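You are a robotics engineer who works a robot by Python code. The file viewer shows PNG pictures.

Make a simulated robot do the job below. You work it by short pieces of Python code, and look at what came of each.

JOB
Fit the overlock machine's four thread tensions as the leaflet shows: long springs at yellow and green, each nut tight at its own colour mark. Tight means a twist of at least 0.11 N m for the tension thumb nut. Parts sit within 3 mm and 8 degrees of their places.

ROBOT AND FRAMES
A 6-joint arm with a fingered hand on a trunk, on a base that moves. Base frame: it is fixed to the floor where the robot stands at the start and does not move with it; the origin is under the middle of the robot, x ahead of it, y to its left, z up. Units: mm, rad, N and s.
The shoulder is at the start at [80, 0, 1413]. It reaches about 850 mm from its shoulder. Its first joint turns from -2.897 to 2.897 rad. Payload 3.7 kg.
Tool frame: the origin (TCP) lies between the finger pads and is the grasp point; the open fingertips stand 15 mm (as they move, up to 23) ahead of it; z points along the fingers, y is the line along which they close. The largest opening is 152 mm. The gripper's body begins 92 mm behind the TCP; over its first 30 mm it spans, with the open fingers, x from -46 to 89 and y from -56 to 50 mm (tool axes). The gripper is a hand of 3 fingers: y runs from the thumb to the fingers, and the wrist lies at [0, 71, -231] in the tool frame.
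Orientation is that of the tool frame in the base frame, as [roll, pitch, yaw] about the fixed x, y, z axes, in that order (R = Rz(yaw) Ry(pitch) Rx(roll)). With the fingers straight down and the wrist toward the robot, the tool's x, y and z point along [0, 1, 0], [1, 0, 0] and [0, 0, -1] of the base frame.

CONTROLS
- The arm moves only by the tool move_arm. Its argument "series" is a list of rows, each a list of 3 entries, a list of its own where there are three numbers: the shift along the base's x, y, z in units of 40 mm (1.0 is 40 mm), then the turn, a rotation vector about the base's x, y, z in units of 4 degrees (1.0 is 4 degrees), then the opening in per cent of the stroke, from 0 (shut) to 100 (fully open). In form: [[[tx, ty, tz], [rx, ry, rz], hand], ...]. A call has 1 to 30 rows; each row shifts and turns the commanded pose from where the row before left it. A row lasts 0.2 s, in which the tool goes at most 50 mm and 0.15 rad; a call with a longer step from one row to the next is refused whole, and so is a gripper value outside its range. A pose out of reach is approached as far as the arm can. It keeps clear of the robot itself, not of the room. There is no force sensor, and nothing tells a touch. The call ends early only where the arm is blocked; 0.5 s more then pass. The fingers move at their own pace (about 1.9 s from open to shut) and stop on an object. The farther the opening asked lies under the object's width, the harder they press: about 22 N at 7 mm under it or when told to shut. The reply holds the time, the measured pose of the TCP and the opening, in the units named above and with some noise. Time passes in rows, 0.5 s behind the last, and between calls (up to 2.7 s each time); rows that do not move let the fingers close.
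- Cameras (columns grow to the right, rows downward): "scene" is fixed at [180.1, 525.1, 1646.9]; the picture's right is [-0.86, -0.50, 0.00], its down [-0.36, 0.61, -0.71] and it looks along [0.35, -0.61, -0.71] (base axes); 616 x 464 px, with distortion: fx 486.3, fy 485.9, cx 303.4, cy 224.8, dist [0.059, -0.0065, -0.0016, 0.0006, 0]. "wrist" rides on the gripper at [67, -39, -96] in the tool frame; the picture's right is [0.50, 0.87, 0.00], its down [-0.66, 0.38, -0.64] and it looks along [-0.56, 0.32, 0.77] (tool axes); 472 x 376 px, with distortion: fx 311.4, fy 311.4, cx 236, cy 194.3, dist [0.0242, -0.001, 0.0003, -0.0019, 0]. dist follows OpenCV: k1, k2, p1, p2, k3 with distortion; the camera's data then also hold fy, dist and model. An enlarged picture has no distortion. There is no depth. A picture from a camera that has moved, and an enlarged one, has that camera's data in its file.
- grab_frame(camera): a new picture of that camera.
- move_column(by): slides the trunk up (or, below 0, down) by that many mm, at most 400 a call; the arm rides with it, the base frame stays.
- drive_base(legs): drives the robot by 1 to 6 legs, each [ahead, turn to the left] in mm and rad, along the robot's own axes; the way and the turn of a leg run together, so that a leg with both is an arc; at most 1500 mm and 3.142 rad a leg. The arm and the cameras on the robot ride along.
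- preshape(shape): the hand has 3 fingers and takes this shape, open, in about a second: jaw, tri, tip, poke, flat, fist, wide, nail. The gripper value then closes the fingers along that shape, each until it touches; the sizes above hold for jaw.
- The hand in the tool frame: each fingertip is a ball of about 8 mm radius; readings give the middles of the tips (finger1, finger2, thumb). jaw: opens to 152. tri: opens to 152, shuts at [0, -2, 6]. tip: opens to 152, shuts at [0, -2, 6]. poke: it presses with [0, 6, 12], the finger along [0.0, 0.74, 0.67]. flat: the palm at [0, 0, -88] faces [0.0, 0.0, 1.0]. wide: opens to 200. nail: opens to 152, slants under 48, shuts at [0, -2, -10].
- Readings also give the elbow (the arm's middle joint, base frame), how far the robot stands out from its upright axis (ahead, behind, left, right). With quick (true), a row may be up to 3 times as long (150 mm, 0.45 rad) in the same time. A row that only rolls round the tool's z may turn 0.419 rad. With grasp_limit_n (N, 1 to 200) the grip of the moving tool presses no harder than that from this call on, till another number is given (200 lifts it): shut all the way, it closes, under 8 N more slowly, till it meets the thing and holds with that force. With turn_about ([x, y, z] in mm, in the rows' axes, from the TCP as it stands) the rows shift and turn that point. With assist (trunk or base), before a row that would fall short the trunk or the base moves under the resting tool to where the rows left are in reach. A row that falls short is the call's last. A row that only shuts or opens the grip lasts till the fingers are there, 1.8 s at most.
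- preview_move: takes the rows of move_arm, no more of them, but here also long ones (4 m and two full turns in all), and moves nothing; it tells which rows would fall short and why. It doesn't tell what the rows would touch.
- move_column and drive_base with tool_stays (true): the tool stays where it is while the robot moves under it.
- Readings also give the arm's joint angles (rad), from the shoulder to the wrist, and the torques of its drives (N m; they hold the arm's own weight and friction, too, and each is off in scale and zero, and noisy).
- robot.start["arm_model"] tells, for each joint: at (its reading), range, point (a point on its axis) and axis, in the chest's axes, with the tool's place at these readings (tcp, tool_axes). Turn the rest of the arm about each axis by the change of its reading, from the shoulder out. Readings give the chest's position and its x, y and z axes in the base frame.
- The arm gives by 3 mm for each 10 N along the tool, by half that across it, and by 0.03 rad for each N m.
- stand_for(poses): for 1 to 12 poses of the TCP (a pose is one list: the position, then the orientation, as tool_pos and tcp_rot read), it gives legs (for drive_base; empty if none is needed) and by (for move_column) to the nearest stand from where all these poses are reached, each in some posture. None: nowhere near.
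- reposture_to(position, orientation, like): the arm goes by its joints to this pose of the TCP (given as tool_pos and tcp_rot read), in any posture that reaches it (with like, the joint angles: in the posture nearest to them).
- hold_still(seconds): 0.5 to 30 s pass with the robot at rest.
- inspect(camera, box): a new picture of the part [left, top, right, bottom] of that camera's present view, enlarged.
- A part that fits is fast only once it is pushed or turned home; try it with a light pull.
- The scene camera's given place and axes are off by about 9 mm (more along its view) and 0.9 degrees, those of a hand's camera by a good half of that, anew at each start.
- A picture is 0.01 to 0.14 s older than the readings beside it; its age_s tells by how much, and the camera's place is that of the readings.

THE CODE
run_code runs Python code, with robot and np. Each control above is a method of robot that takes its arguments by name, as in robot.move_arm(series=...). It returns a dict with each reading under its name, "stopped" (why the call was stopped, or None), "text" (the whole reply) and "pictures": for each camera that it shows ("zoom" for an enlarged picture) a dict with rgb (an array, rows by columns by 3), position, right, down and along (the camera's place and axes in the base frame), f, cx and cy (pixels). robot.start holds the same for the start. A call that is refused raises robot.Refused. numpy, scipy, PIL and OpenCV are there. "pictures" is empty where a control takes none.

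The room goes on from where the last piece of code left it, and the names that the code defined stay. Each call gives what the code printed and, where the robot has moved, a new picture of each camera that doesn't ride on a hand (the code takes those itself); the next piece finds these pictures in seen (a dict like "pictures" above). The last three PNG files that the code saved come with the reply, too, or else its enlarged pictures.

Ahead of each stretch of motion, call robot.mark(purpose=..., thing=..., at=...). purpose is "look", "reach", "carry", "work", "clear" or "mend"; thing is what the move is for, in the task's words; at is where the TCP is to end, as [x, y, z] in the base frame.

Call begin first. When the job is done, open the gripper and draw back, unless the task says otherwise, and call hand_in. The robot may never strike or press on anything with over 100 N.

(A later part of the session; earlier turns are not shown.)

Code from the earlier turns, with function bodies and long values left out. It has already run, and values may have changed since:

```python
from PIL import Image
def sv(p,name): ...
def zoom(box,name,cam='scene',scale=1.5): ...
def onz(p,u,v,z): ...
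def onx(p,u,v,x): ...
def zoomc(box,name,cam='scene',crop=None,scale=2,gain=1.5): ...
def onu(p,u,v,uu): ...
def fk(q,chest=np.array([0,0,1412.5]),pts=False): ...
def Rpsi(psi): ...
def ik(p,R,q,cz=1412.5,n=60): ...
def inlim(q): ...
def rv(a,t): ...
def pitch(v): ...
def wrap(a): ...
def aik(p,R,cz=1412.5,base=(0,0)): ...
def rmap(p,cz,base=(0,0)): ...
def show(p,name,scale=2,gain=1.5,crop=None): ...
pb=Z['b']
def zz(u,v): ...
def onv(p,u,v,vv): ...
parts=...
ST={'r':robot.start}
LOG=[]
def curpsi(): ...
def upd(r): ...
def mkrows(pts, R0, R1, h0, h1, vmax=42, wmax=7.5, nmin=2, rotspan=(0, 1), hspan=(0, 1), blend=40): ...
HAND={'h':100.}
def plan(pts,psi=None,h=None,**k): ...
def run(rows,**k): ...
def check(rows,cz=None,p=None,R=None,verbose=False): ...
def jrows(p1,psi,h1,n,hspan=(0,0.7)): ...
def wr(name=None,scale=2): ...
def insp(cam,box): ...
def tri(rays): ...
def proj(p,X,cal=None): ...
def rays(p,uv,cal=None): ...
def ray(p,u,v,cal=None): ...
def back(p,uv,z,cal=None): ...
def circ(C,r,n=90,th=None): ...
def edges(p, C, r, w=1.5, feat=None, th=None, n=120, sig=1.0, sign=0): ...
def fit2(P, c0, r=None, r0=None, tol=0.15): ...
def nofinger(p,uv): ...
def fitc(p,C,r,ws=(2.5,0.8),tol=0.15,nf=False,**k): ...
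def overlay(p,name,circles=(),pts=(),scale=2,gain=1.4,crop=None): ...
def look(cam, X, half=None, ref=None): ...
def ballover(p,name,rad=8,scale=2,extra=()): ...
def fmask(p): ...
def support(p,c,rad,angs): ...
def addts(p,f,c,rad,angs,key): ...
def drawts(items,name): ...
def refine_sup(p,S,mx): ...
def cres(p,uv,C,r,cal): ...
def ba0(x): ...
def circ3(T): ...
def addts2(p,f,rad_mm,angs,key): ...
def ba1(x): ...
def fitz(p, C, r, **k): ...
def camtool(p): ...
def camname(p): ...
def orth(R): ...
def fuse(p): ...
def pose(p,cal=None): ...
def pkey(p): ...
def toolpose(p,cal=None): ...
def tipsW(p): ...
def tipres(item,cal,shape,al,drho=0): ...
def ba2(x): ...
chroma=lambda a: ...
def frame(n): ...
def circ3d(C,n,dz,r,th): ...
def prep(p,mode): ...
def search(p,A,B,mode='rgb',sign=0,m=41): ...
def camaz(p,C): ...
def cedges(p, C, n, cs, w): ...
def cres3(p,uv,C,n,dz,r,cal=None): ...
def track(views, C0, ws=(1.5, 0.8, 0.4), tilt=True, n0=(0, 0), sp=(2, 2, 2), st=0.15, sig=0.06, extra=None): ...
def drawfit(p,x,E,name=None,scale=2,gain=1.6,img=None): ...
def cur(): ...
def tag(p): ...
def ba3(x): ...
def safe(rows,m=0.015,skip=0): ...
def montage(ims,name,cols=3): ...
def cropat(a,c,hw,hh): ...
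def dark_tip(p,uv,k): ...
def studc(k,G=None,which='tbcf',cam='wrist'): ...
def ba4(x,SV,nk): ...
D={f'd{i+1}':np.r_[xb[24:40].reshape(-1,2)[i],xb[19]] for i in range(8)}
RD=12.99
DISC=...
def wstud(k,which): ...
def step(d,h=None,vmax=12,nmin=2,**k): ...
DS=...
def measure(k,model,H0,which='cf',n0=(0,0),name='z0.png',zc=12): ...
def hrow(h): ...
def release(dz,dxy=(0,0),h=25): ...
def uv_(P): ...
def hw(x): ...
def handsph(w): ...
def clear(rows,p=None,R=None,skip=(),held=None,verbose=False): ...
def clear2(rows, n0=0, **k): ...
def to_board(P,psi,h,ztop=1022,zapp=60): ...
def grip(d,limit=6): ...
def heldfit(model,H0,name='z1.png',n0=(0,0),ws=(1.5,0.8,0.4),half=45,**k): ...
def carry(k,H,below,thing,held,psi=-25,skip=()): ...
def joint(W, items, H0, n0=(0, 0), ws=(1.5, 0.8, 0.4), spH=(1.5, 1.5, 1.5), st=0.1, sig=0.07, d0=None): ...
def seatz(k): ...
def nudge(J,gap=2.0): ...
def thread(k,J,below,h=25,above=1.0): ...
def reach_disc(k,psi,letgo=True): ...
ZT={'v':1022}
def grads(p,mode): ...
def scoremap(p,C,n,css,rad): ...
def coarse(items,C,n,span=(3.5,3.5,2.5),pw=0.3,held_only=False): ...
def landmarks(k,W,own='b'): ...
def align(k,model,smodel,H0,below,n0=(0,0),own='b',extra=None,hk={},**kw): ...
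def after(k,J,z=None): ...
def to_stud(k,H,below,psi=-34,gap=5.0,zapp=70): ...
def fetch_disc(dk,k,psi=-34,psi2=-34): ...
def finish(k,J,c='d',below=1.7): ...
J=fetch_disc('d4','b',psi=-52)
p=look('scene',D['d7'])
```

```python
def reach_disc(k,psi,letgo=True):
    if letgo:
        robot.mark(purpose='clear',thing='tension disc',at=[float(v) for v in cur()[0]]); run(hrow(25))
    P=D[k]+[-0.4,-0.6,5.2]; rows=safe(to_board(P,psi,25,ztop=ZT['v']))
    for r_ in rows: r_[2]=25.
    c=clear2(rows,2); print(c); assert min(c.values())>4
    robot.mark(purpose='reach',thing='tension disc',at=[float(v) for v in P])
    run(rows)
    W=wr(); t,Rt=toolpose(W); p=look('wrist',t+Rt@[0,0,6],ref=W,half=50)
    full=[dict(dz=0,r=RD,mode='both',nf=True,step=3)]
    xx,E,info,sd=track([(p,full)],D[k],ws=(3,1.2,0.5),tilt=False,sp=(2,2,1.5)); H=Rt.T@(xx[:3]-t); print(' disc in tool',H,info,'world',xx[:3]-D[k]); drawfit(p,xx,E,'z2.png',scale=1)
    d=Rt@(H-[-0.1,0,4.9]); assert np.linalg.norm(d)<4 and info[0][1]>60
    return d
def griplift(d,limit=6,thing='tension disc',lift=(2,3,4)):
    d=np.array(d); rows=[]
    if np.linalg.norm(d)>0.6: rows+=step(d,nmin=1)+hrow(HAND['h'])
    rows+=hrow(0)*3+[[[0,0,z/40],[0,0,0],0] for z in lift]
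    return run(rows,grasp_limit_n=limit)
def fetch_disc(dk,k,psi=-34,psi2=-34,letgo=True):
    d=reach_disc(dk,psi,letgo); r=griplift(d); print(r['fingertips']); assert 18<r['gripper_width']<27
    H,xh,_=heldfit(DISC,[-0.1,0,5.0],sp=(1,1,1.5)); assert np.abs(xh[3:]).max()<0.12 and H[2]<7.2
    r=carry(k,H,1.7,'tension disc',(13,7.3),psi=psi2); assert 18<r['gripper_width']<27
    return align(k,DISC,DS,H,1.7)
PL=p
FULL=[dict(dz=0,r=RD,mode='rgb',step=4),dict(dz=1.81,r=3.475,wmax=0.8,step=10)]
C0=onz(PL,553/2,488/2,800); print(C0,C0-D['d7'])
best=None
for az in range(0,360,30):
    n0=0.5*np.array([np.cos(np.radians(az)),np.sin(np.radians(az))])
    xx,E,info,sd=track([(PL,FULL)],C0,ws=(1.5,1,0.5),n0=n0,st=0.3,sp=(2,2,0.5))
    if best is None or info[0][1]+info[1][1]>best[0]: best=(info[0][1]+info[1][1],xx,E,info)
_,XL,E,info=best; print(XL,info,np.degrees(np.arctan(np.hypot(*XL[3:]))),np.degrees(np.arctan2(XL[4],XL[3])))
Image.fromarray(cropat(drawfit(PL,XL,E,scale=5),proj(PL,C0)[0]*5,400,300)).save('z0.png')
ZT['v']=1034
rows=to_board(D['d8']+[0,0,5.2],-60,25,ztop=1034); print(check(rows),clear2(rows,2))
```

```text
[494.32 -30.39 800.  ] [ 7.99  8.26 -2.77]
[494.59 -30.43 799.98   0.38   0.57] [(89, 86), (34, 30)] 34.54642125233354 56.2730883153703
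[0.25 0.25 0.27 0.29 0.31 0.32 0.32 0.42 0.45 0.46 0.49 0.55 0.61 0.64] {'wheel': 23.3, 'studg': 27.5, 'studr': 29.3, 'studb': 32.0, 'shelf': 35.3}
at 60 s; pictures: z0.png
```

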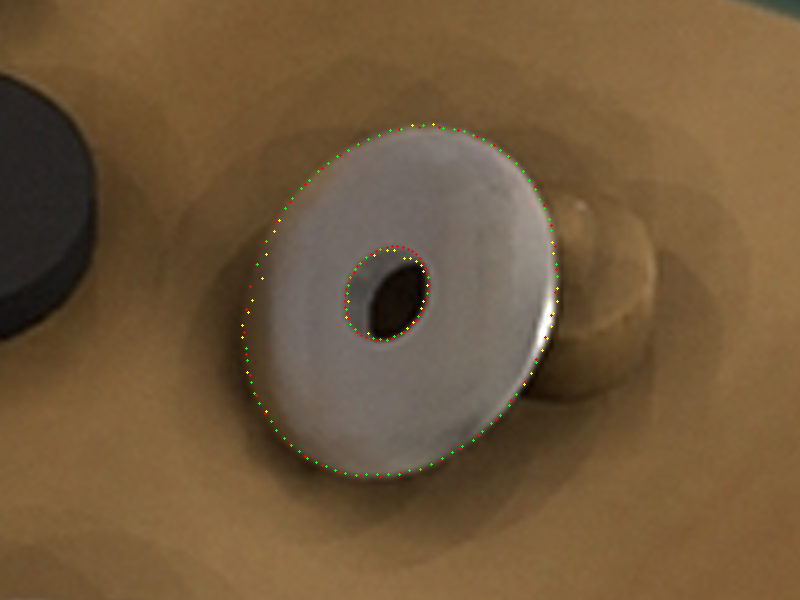

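```python
LD=circ3d(XL[:3],[XL[3],XL[4],1],0,13.2,np.arange(36)*np.pi/18)
for psi in (-25,-30,-35,-40,-45,-50):
    rows=to_board(D['d8']+[0,0,5.2],psi,25,ztop=1034); S,rad=handsph(38); X=D['d8']+[0,0,5]+S@Rpsi(psi).T
    print(psi,round((np.linalg.norm(X[:,None]-LD[None],axis=2)-rad[:,None]).min(),1),check(rows).min().round(2),clear2(rows,2))
```

```text
-25 12.9 0.19 {'wheel': -3.5, 'body': 17.1, 'head': 19.1, 'studg': 27.4, 'studr': 29.5}
-30 10.8 0.21 {'wheel': 1.5, 'body': 18.6, 'head': 20.6, 'studg': 27.4, 'studr': 29.5}
-35 8.9 0.23 {'wheel': 6.6, 'body': 20.5, 'head': 22.5, 'studg': 27.4, 'studr': 29.4}
-40 7.2 0.25 {'wheel': 11.6, 'body': 22.8, 'head': 24.8, 'studg': 27.4, 'studr': 29.4}
-45 5.7 0.25 {'wheel': 16.2, 'body': 25.5, 'studg': 27.4, 'head': 27.5, 'studr': 29.4}
-50 4.5 0.25 {'wheel': 18.4, 'studg': 27.4, 'body': 28.9, 'studr': 29.3, 'head': 30.9}
at 60 s; pictures: none, as the robot has not moved
```

```python
d=reach_disc('d8',-38,letgo=False)
W=wr('z0.png'); PL2=look('wrist',XL[:3],ref=W,half=55); show(PL2,'z1.png',1.5)
print(d)
```

```text
{'wheel': 9.6, 'body': 22.5, 'head': 24.3, 'studg': 26.5, 'shelf': 31.1}
t 62.8 pos [498.7, 18.6, 807.9] rot [3.141, -0.001, -0.659] w 38.8 cz 1440.8 stop None
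 disc in tool [-2.24  0.39  4.68] [(120, 120)] world [-0.35  0.6   0.19]
[-1.93  1.    0.22]
at 63 s; pictures: scene, z2.png, z0.png, z1.png
```

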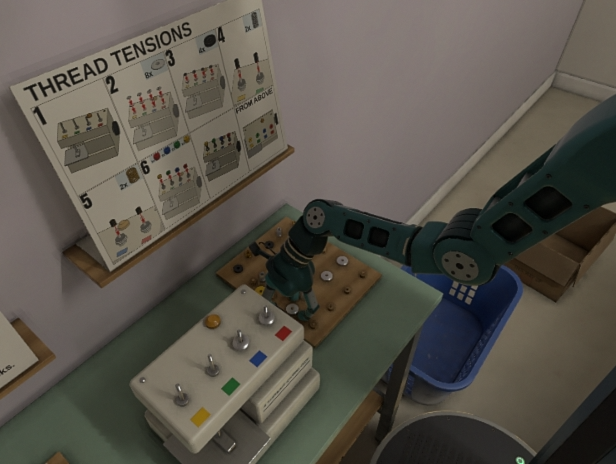

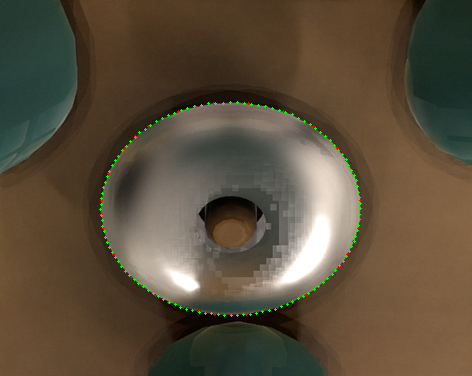

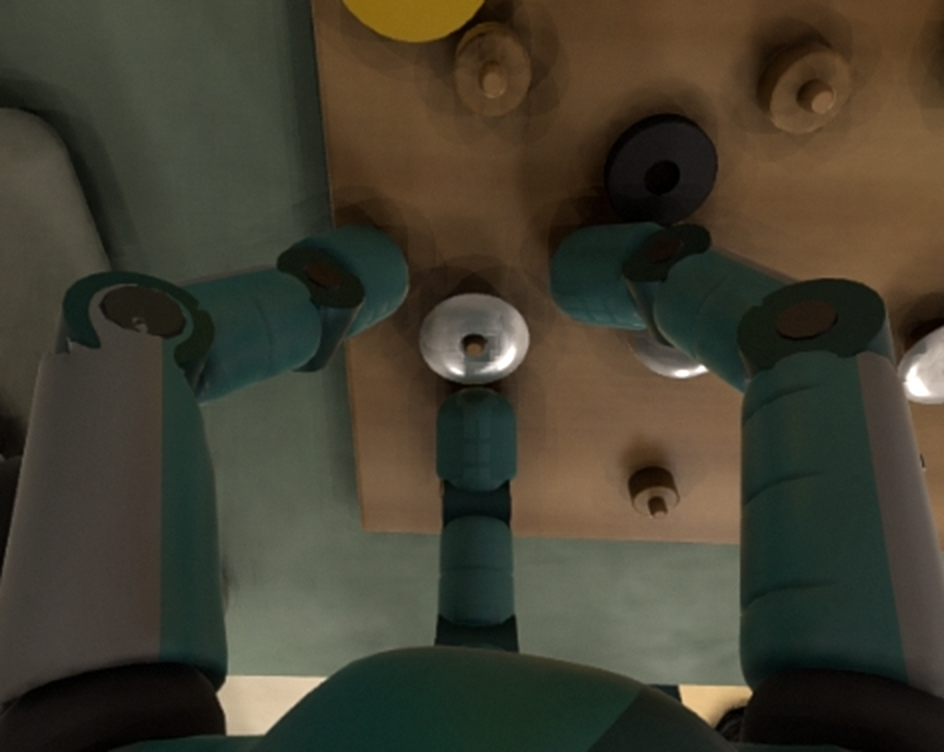

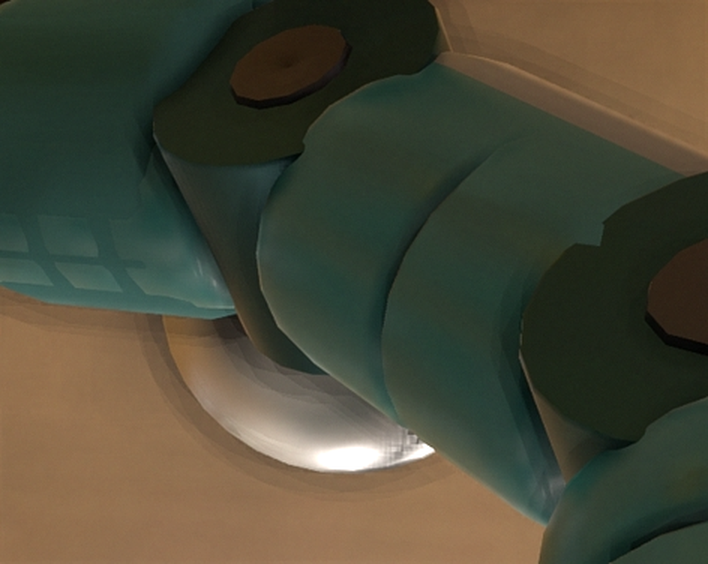

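```python
Cw=onz(W,661/2,176/2,798.6); WW=look('wrist',Cw,ref=W,half=45); show(WW,'z0.png',2,gain=3); print(Cw)
r=griplift(d); print(r['fingertips'])
H,xh,_=heldfit(DISC,[-0.1,0,5.0],sp=(1,1,1.5))
```

```text
[529.11 -23.51 798.6 ]
t 65.6 pos [496.1, 19.1, 815.4] rot [3.141, -0.001, -0.659] w 21.8 cz 1440.7 stop None
[[16.4, 8.9, 6.2], [-16.2, 9.2, 6.4], [0.0, -19.2, 5.6]]
 held: tool [ 1.04 -0.47  4.47] tilt [-0.1   0.43] [(83, 83), (86, 81), (26, 26)]
at 66 s; pictures: scene, z0.png, z1.png
```

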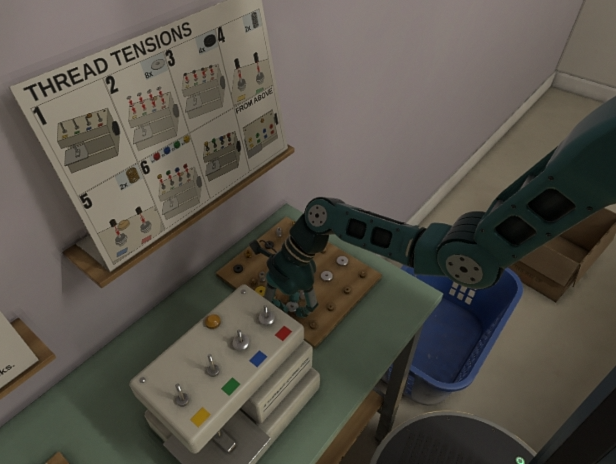

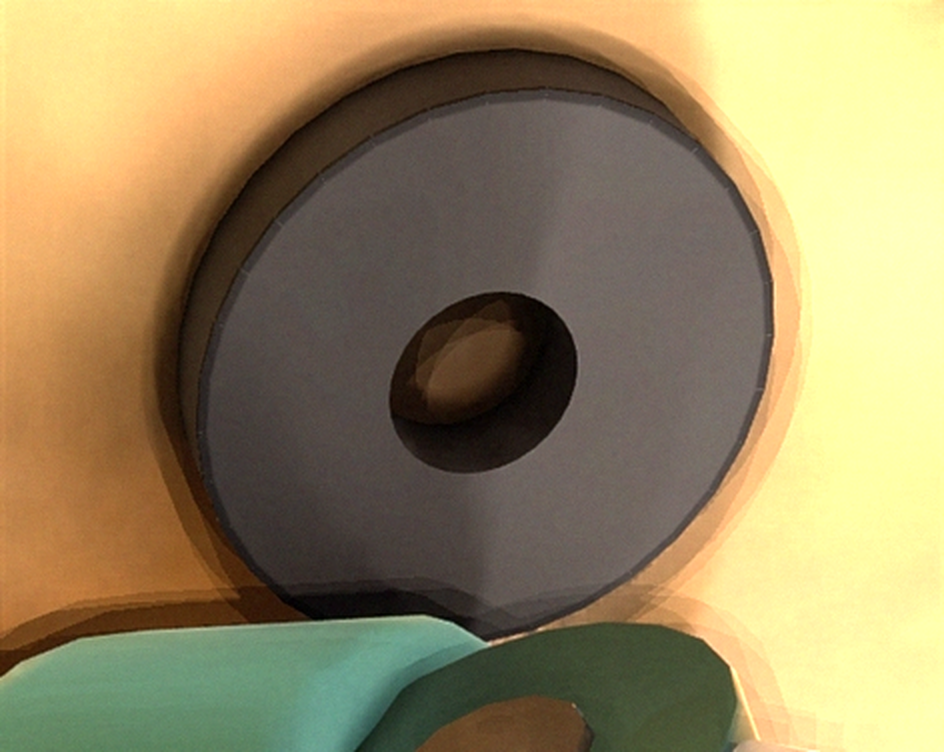

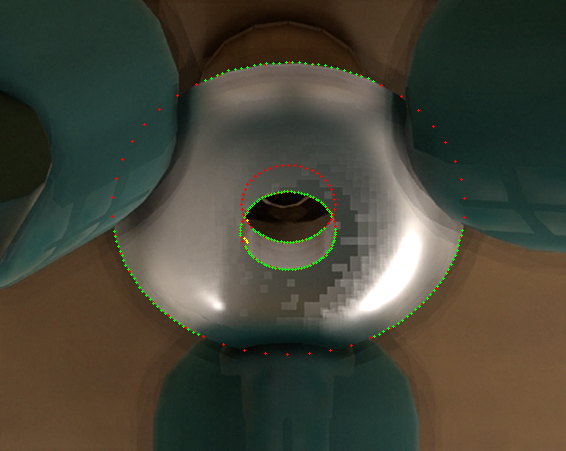

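```python
r=carry('g',H,1.7,'tension disc',(13,7.3),psi=-34); assert 18<r['gripper_width']<27
J=align('g',DISC,DS,H,1.7); finish('g',J)
```

```text
{'wheel': 7.4, 'study': 21.7, 'body': 23.5, 'head': 25.5, 'studr': 28.8}
t 68.8 pos [486.7, 265.4, 1010.7] rot [3.137, 0.002, -0.601] w 21.7 cz 1440.7 stop None
 held [ 1.04 -0.52  4.76] tilt [0.13 0.47] coarse [0.28 1.12 1.28] pose fix [ 0.2   0.99  1.16  0.9  -1.6  -0.59] 
  [('wh', 83, 79), ('wh', 90, 90), ('wh', 26, 26), ('sh', 31, 31), ('sh', 18, 17), ('sh', 13, 13), ('wb', 17, 17), ('wc', 37, 36), ('wf', 36, 34), ('wt', 21, 20), ('wb', 22, 22), ('wf', 26, 24)] 
  to tip [-0.29  2.04 -4.53] quality 0.96
 lower by -45.1 ends 3.0 over the seat
t 71.3 pos [486.0, 268.1, 966.5] rot [3.138, 0.002, -0.601] w 22.5 cz 1440.7 stop None
 TCP [486.22 267.23 965.73] w 22.5
at 71 s; pictures: scene, z0.png, z1.png
```

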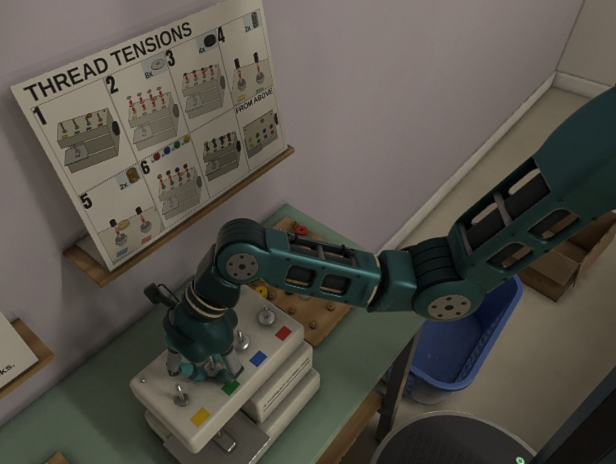

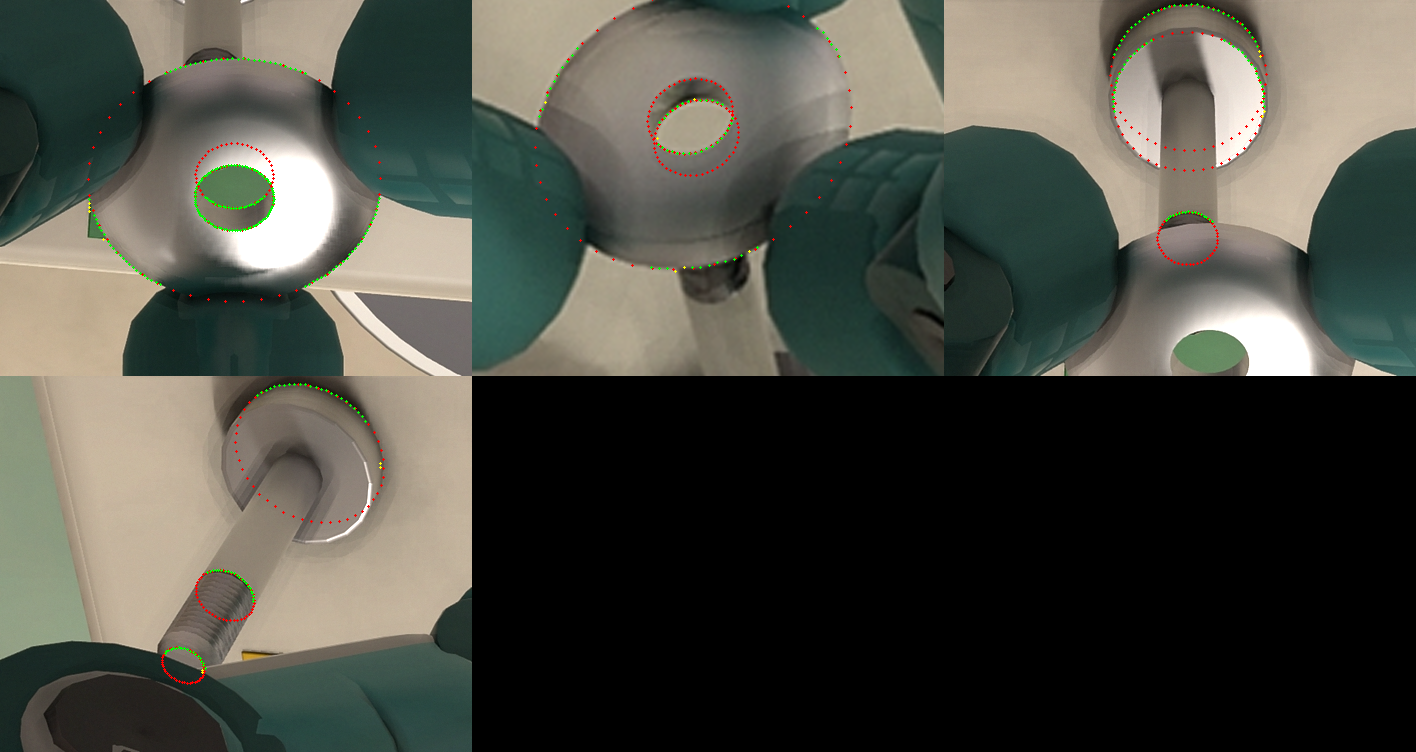

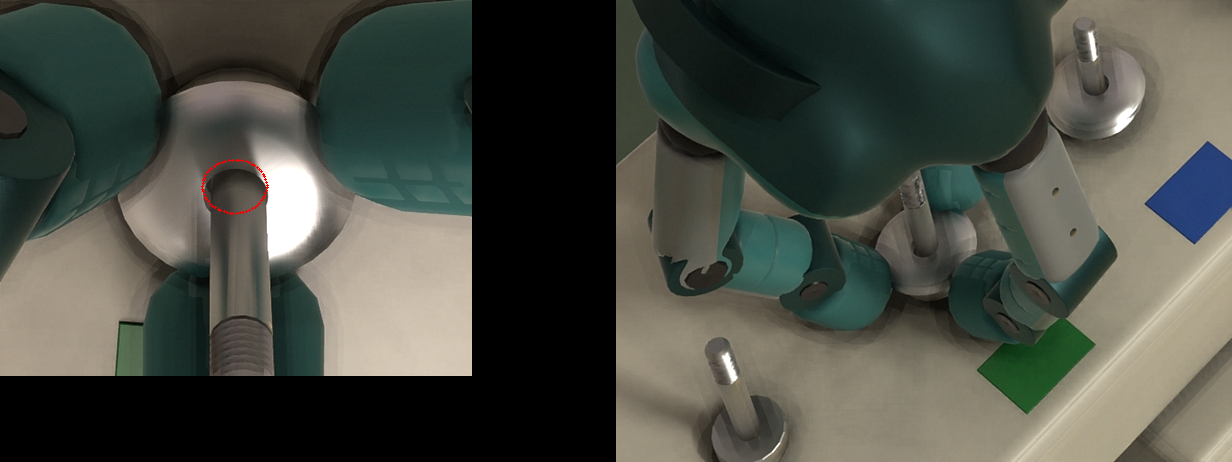

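```python
ZT['v']=1030
J=fetch_disc('d6','y'); finish('y',J)
```

```text
t 72.4 pos [486.1, 268.1, 966.8] rot [3.138, 0.002, -0.601] w 37.5 cz 1440.7 stop None
{'studg': 11.9, 'study': 23.3, 'studb': 24.5, 'studr': 28.3, 'shelf': 34.5}
t 76.0 pos [475.0, -96.7, 806.6] rot [-3.141, -0.001, -0.593] w 37.8 cz 1440.9 stop None
 disc in tool [-0.91 -0.69  4.72] [(120, 119)] world [-0.33 -0.11 -0.17]
t 78.0 pos [475.5, -93.9, 816.0] rot [-3.141, -0.003, -0.591] w 20.6 cz 1440.7 stop None
[[16.2, 10.0, 7.0], [-16.5, 10.4, 5.7], [0.1, -19.1, 5.9]]
 held: tool [0.42 0.19 5.09] tilt [ 2.57 -2.25] [(83, 83), (89, 77), (26, 26)]
{'studg': 22.7, 'studr': 28.1, 'studb': 29.4, 'shelf': 33.8, 'head': 45.6}
t 81.7 pos [497.1, 326.0, 1011.6] rot [3.14, -0.003, -0.593] w 19.7 cz 1440.7 stop None
 held [0.34 0.46 5.24] tilt [ 0.93 -1.04] coarse [0.7  0.56 1.7 ] pose fix [ 0.56  0.58  1.59  0.51 -0.51  0.02] 
  [('wh', 82, 81), ('wh', 90, 90), ('wh', 26, 26), ('sh', 23, 22), ('sh', 15, 13), ('sh', 13, 13), ('wb', 17, 17), ('wc', 37, 35), ('wf', 36, 34)] 
  to tip [ 1.25  1.32 -5.36] quality 0.94
 lower by -46.4 ends 2.5 over the seat
t 84.2 pos [499.1, 327.7, 966.2] rot [-3.14, -0.002, -0.592] w 19.7 cz 1440.7 stop None
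 TCP [499.07 326.78 966.46] w 19.7
at 84 s; pictures: scene, z2.png, z0.png, z1.png
```

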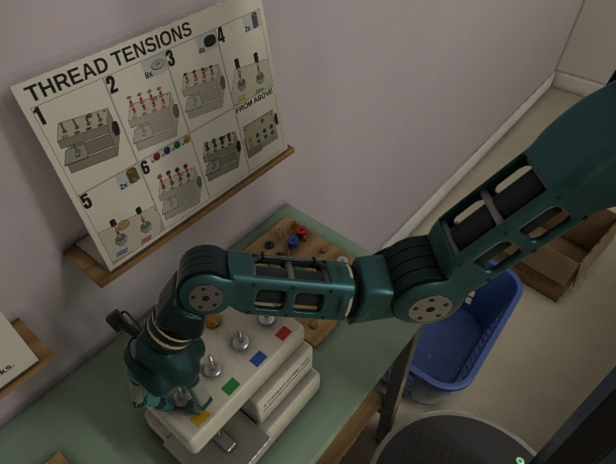

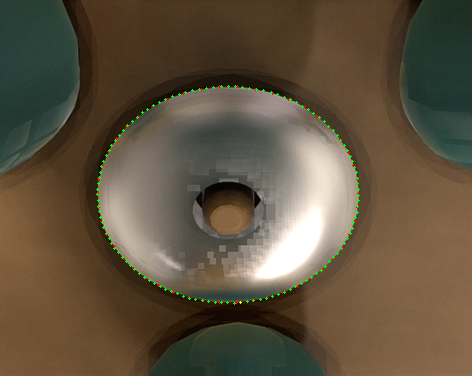

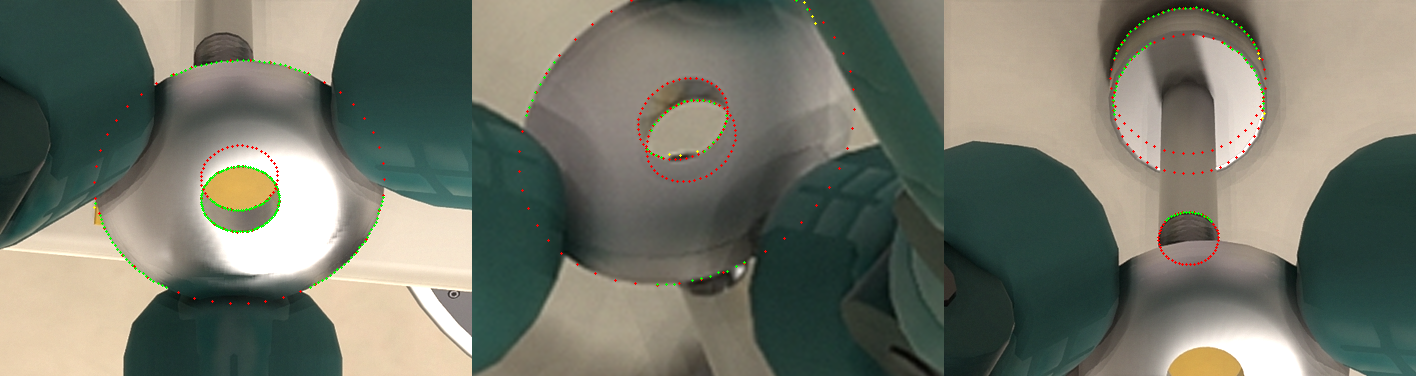

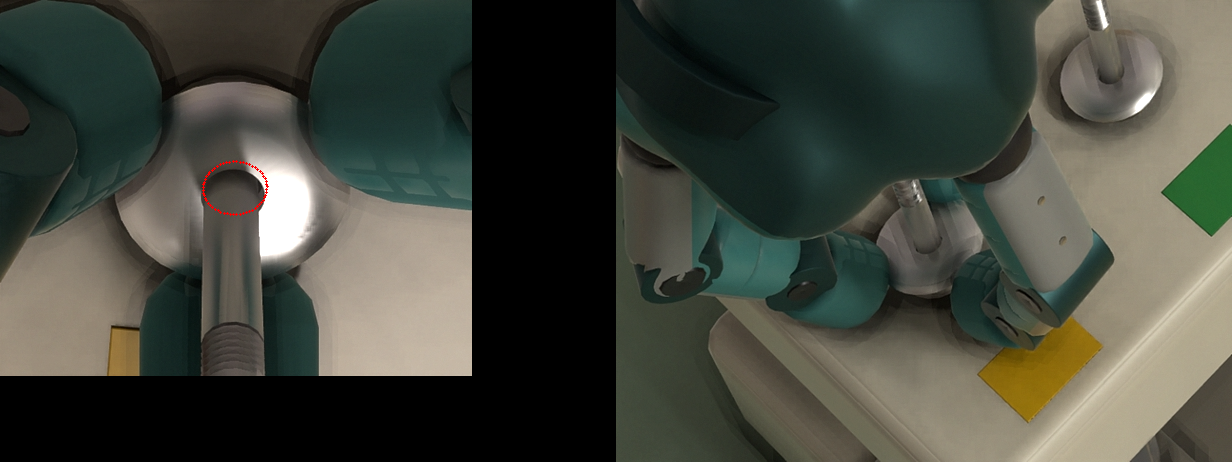

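```python
J=fetch_disc('d5','y'); print(J['sd'][:3]); finish('y',J)
```

```text
t 85.3 pos [499.1, 327.8, 966.4] rot [-3.14, -0.002, -0.594] w 36.5 cz 1440.7 stop None
{'study': 13.5, 'studg': 22.3, 'studr': 26.3, 'studb': 29.6, 'shelf': 34.4}
t 89.3 pos [462.5, -154.6, 807.5] rot [3.142, 0.001, -0.592] w 36.9 cz 1440.8 stop None
 disc in tool [ 0.08 -2.44  5.33] [(119, 119)] world [-0.09 -0.33 -0.52]
t 91.2 pos [464.3, -151.2, 816.7] rot [3.142, 0.0, -0.592] w 17.7 cz 1440.7 stop None
[[15.4, 8.7, 6.5], [-19.2, 11.0, 7.7], [0.0, -15.6, 6.0]]
Traceback (most recent call last):
  File "code65", line 1, in <module>
    J=fetch_disc('d5','y'); print(J['sd'][:3]); finish('y',J)
  File "code59", line 20, in fetch_disc
    d=reach_disc(dk,psi,letgo); r=griplift(d); print(r['fingertips']); assert 18<r['gripper_width']<27
                                                                              ^^^^^^^^^^^^^^^^^^^^^^^^
AssertionError
at 91 s; pictures: scene, z2.png
```

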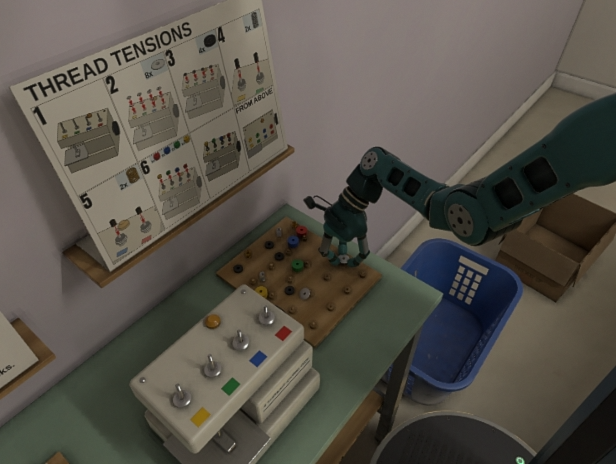

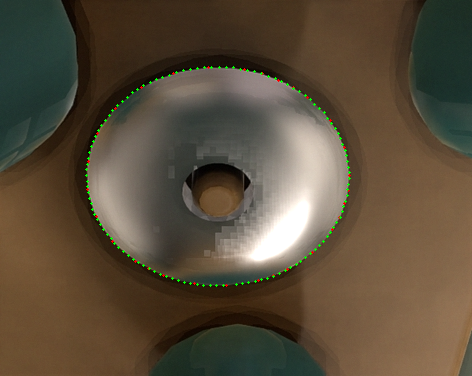

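```python
print(circ3(ST['r']['fingertips']))
H,xh,_=heldfit(DISC,[-2,2.2,5.0],sp=(2,2,2))
show(look('scene',cur()[0]),'z0.png')
```

```text
(array([-2.36,  2.93]), np.float64(18.67540902356452))
 held: tool [-2.52  1.51  5.36] tilt [-2.    1.78] [(82, 81), (90, 83), (26, 26)]
at 91 s; pictures: z1.png, z0.png
```

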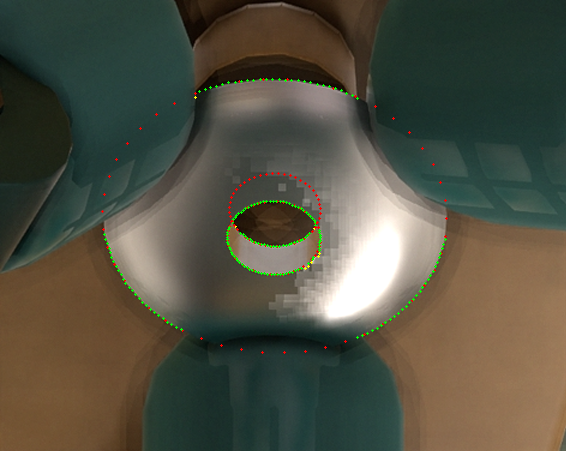

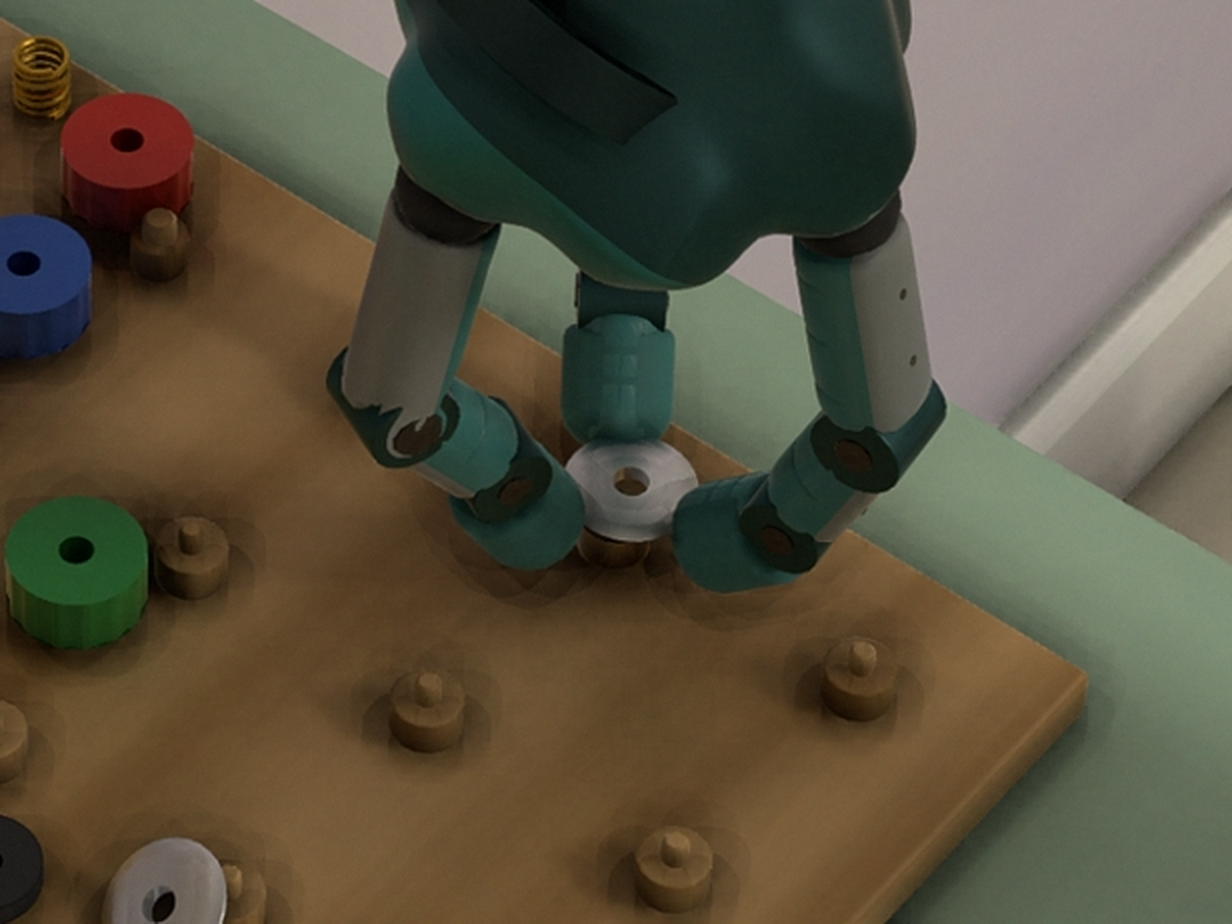

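```python
upd(robot.hold_still(seconds=0.5)); H2,xh,_=heldfit(DISC,H,n0=xh[3:]); print(H2-H,ST['r']['fingertips'])
assert np.linalg.norm((H2-H)[:2])<0.4
H=H2
r=carry('y',H,1.7,'tension disc',(13,7.3),psi=-34); assert 16<r['gripper_width']<27
J=align('y',DISC,DS,H,1.7); print(J['sd'][:3])
```

```text
t 91.7 pos [464.5, -151.5, 816.6] rot [3.142, 0.0, -0.592] w 16.6 cz 1440.7 stop None
 held: tool [-2.52  1.38  5.57] tilt [-1.94  3.  ] [(83, 81), (89, 84), (26, 26)]
[ 0.   -0.13  0.21] [[15.4, 8.7, 6.5], [-18.8, 11.2, 7.4], [-0.6, -17.5, 6.7]]
{'studg': 23.5, 'studr': 27.8, 'studb': 28.7, 'shelf': 32.8, 'head': 46.1}
t 95.6 pos [501.2, 324.6, 1011.7] rot [3.14, 0.0, -0.592] w 18.0 cz 1440.7 stop None
 held [-2.04  1.69  5.39] tilt [0.37 0.9 ] coarse [0.84 0.98 0.86] pose fix [ 0.75  1.08  0.63  0.43 -0.02 -0.04] 
  [('wh', 80, 78), ('wh', 90, 90), ('wh', 26, 26), ('sh', 14, 13), ('sh', 18, 18), ('sh', 13, 13), ('wb', 16, 16)] 
  to tip [-0.95  1.41 -4.12] quality 0.98
[0.17 0.07 0.28]
at 96 s; pictures: scene, z1.png, z0.png
```

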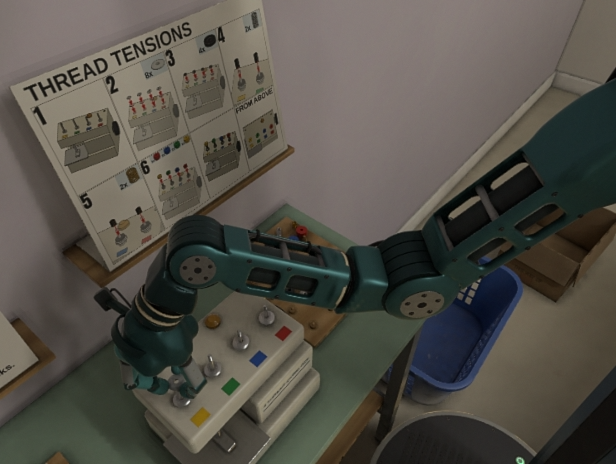

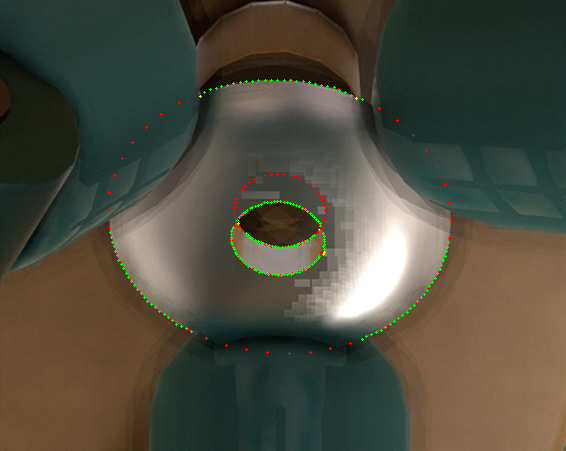

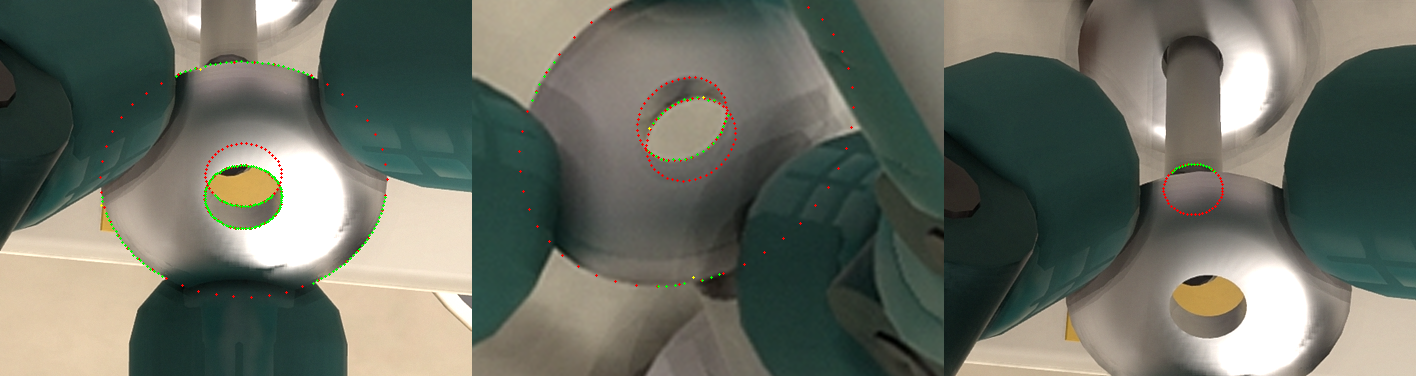

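```python
finish('y',J)
robot.mark(purpose='clear',thing='tension disc',at=[float(v) for v in cur()[0]]); run(hrow(25))
ZB=792.6
hz={'w':ZB+6,'L':ZB+1,'S':ZB+1,'n':ZB+16}
E1={}
for k,q in parts.items():
    if k[0]!='d': E1[k]=onz(pb,*zz(*q),hz[k[0]]); print(k,E1[k],uv_(E1[k]))
PEG=[]
for q in [(580,210),(497,285),(411,363),(318,446),(484,150),(402,222),(315,297),(222,376)]:
    Q=onz(pb,*zz(*q),ZB+4); PEG.append(Q); print('peg',Q,uv_(Q))
```

```text
lower by -43.2 ends 1.0 over the seat
t 98.1 pos [499.8, 326.4, 969.7] rot [-3.14, -0.001, -0.592] w 18.4 cz 1440.8 stop None
 TCP [500.4  326.43 969.85] w 18.4
t 99.3 pos [499.6, 326.4, 968.5] rot [3.141, 0.001, -0.592] w 38.6 cz 1440.7 stop None
w1 [528.66 -23.61 798.6 ] [523.85  74.96 798.6 ]
w2 [600.17 -95.96 798.6 ] [607.55  17.14 798.6 ]
w3 [ 639.93 -115.59  798.6 ] [650.26   5.24 798.6 ]
w4 [661.64 -19.31 798.6 ] [653.72 103.87 798.6 ]
L1 [597.58 -20.44 793.6 ] [590.99  90.87 793.6 ]
L2 [ 637.45 -156.93  793.6 ] [655.51 -35.85 793.6 ]
S1 [664.24 -63.86 793.6 ] [664.54  60.57 793.6 ]
S2 [ 620.19 -200.37  793.6 ] [646.61 -81.74 793.6 ]
nr [ 592.07 -187.19  808.6 ] [616.53 -74.01 808.6 ]
nb [ 592.75 -147.65  808.6 ] [609.85 -35.03 808.6 ]
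ng [546.83 -88.78 808.6 ] [553.8   14.29 808.6 ]
ny [576.08  16.28 808.6 ] [563.04 122.95 808.6 ]
peg [ 519.7  -161.85  796.6 ] [540.71 -62.54 796.6 ]
peg [ 530.78 -104.25  796.6 ] [540.91  -3.89 796.6 ]
peg [541.56 -47.68 796.6 ] [540.99  53.69 796.6 ]
peg [552.93   9.46 796.6 ] [541.56 111.95 796.6 ]
peg [ 576.34 -172.81  796.6 ] [598.4 -62.8 796.6]
peg [ 586.61 -115.39  796.6 ] [597.84  -4.47 796.6 ]
peg [597.35 -58.44 796.6 ] [597.82  53.48 796.6 ]
peg [608.56  -1.44 796.6 ] [598.24 111.57 796.6 ]
at 99 s; pictures: scene, z1.png
```

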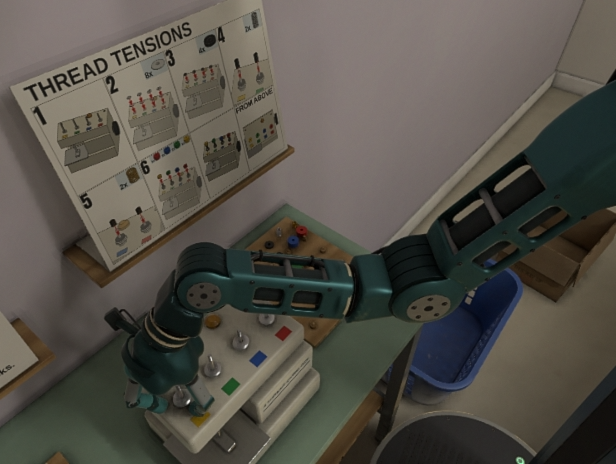

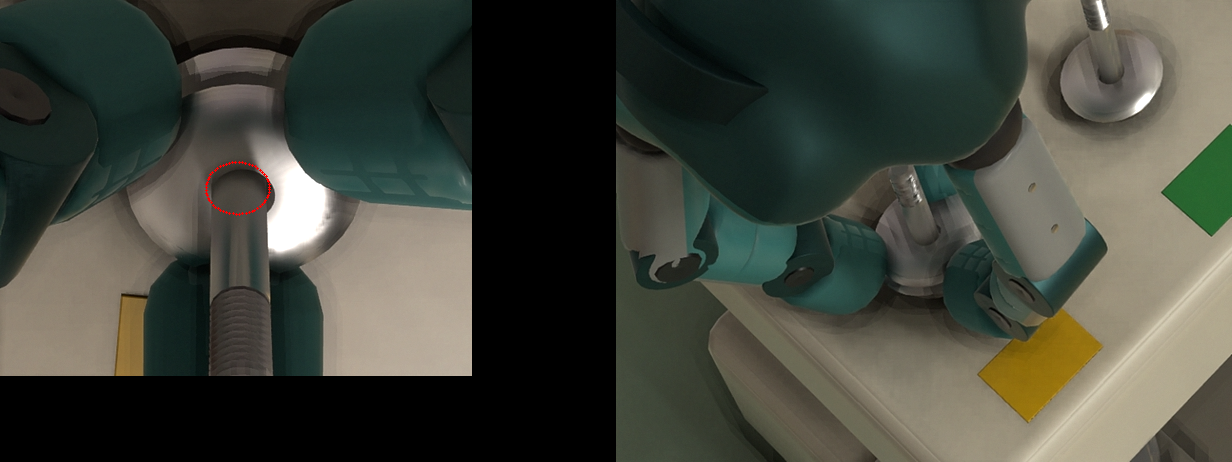

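```python
PED=D['d7'][:2]; dirn=np.array([np.cos(np.radians(49)),np.sin(np.radians(49))]); CG=PED+21.5*dirn; print(CG)
P=np.r_[CG,845]; rows=safe(to_board(P,-42,25,ztop=1030,zapp=20)); c=clear2(rows,2); print(c)
robot.mark(purpose='mend',thing='tension disc',at=[float(CG[0]),float(CG[1]),807])
run(rows); print(clear(hrow(100)))
r=upd(robot.preshape(shape='nail')); HAND['h']=100.; print(r['text'])
W=wr('z0.png'); PL3=look('wrist',XL[:3],ref=W,half=50); PL4=look('scene',XL[:3])
FULLW=[dict(dz=0,r=RD,mode='both',step=3,nf=True),dict(dz=1.81,r=3.475,wmax=0.8,step=6)]
xx,E,info,sd=track([(PL3,FULLW)],XL[:3],ws=(2.5,1,0.5),n0=XL[3:],st=0.1,sp=(2,2,1)); print(xx,info,np.degrees(np.arctan(np.hypot(*xx[3:]))),np.degrees(np.arctan2(xx[4],xx[3]))); drawfit(PL3,xx,E,'z1.png')
```

```text
[500.43 -22.43]
{'study': 13.3, 'shelf': 19.9, 'studg': 21.6, 'studr': 25.2, 'studb': 28.4}
t 102.8 pos [501.5, -23.3, 844.9] rot [3.141, -0.003, -0.733] w 37.8 cz 1440.7 stop None
{'shelf': 37.3, 'body': 41.3, 'head': 42.9, 'wheel': 44.6, 'leaflet': 66.9}
t 103.7 pos [501.1, -23.1, 844.9] rot [-3.141, -0.003, -0.733] w 142.6 cz 1440.7 stop None
time_s: 103.7
tool_pos: [501.1, -23.1, 844.9]
tcp_rot: [-3.141, -0.003, -0.733]
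gripper_width: 142.6
shape: nail
fingertips: [[70.5, 40.8, 7.0], [-71.0, 41.0, 7.1], [-0.3, -82.6, 7.6]]
joint angles: [0.201, 0.253, 0.0, 1.286, 0.632, -1.21, 1.974]
joint torques: [0.37, 10.67, 1.69, 5.56, 0.57, 0.19, 0.01]
elbow: [196.5, -20.7, 1117.1]
trunk travel left (down, up): [-803.0, 37.0]
robot x, y, heading: [1.9, 0.4, -0.001]
stands out: [608.0, 268.0, 304.0, 304.0]
chest position: [0.0, 0.4, 1440.7]
chest axes: [[1.0, 0.0, 0.0], [0.0, 1.0, 0.0], [0.0, 0.0, 1.0]]
[493.84 -29.3  800.82   0.38   0.56] [(119, 119), (59, 56)] 34.000452563111466 55.95721144619964
at 104 s; pictures: scene, z0.png, z1.png
```

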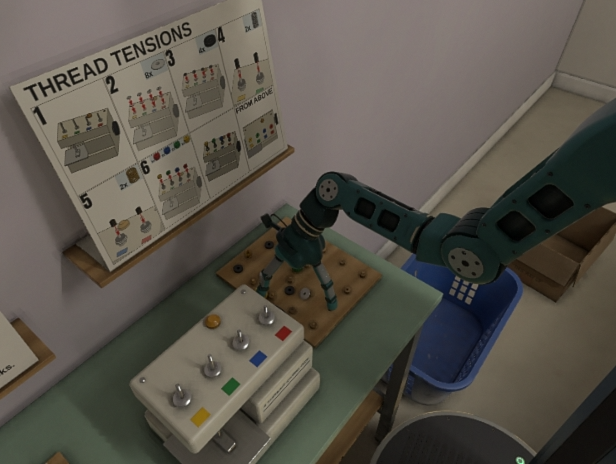

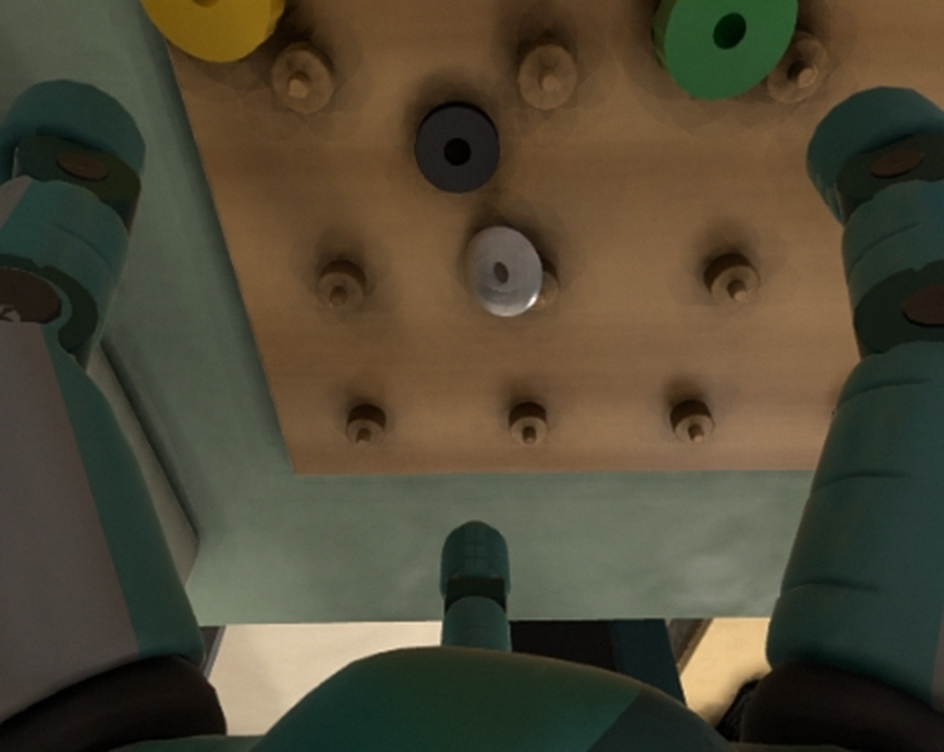

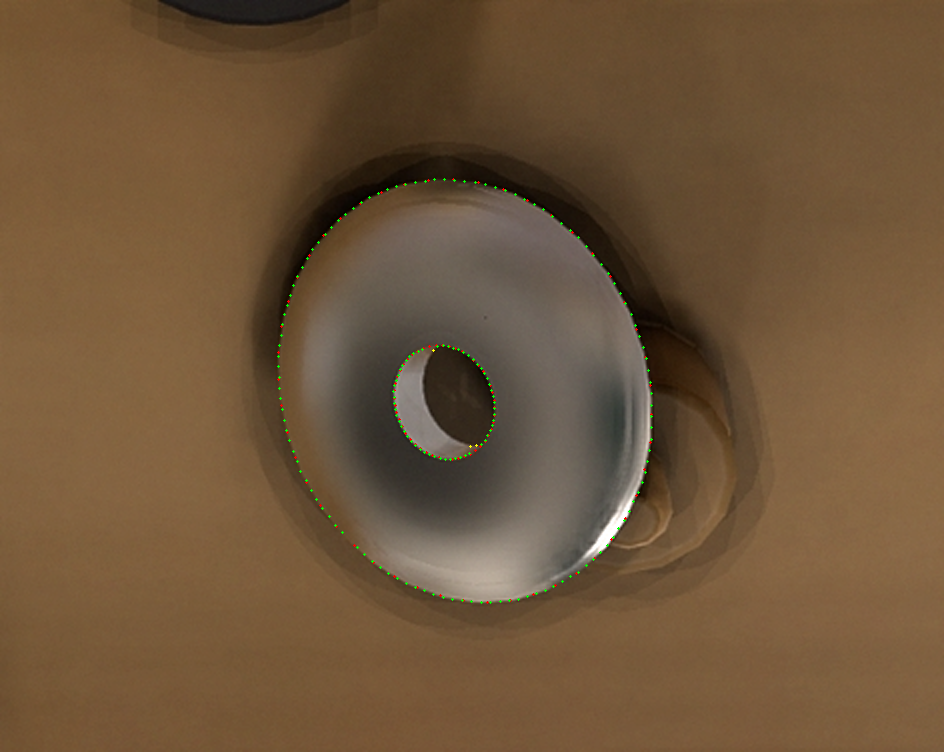

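```python
WW2=look('wrist',E1['w1'],ref=W); NG=look('wrist',E1['ng'],ref=W,half=50); NY=look('wrist',E1['ny'],ref=W,half=50)
rows=[[[0,0,-1/40],[0,0,0],29]]*7+[[[-0.3/40,0.4/40,-6/40],[0,0,0],29]]*2
r=run(rows); print(r['fingertips'],circ3(r['fingertips']))
W=wr('z0.png'); ballover(look('scene',cur()[0]),'z1.png'); ballover(insp('wrist',[130,80,350,260]),'z2.png')
```

```text
t 106.0 pos [499.6, -21.7, 826.5] rot [3.141, -0.001, -0.733] w 47.8 cz 1440.7 stop None
[[25.3, 14.2, -11.0], [-25.1, 15.0, -9.6], [-0.7, -33.1, -5.6]] (array([-0.17, -2.59]), np.float64(30.510702661525848))
at 106 s; pictures: scene, z0.png, z1.png, z2.png
```

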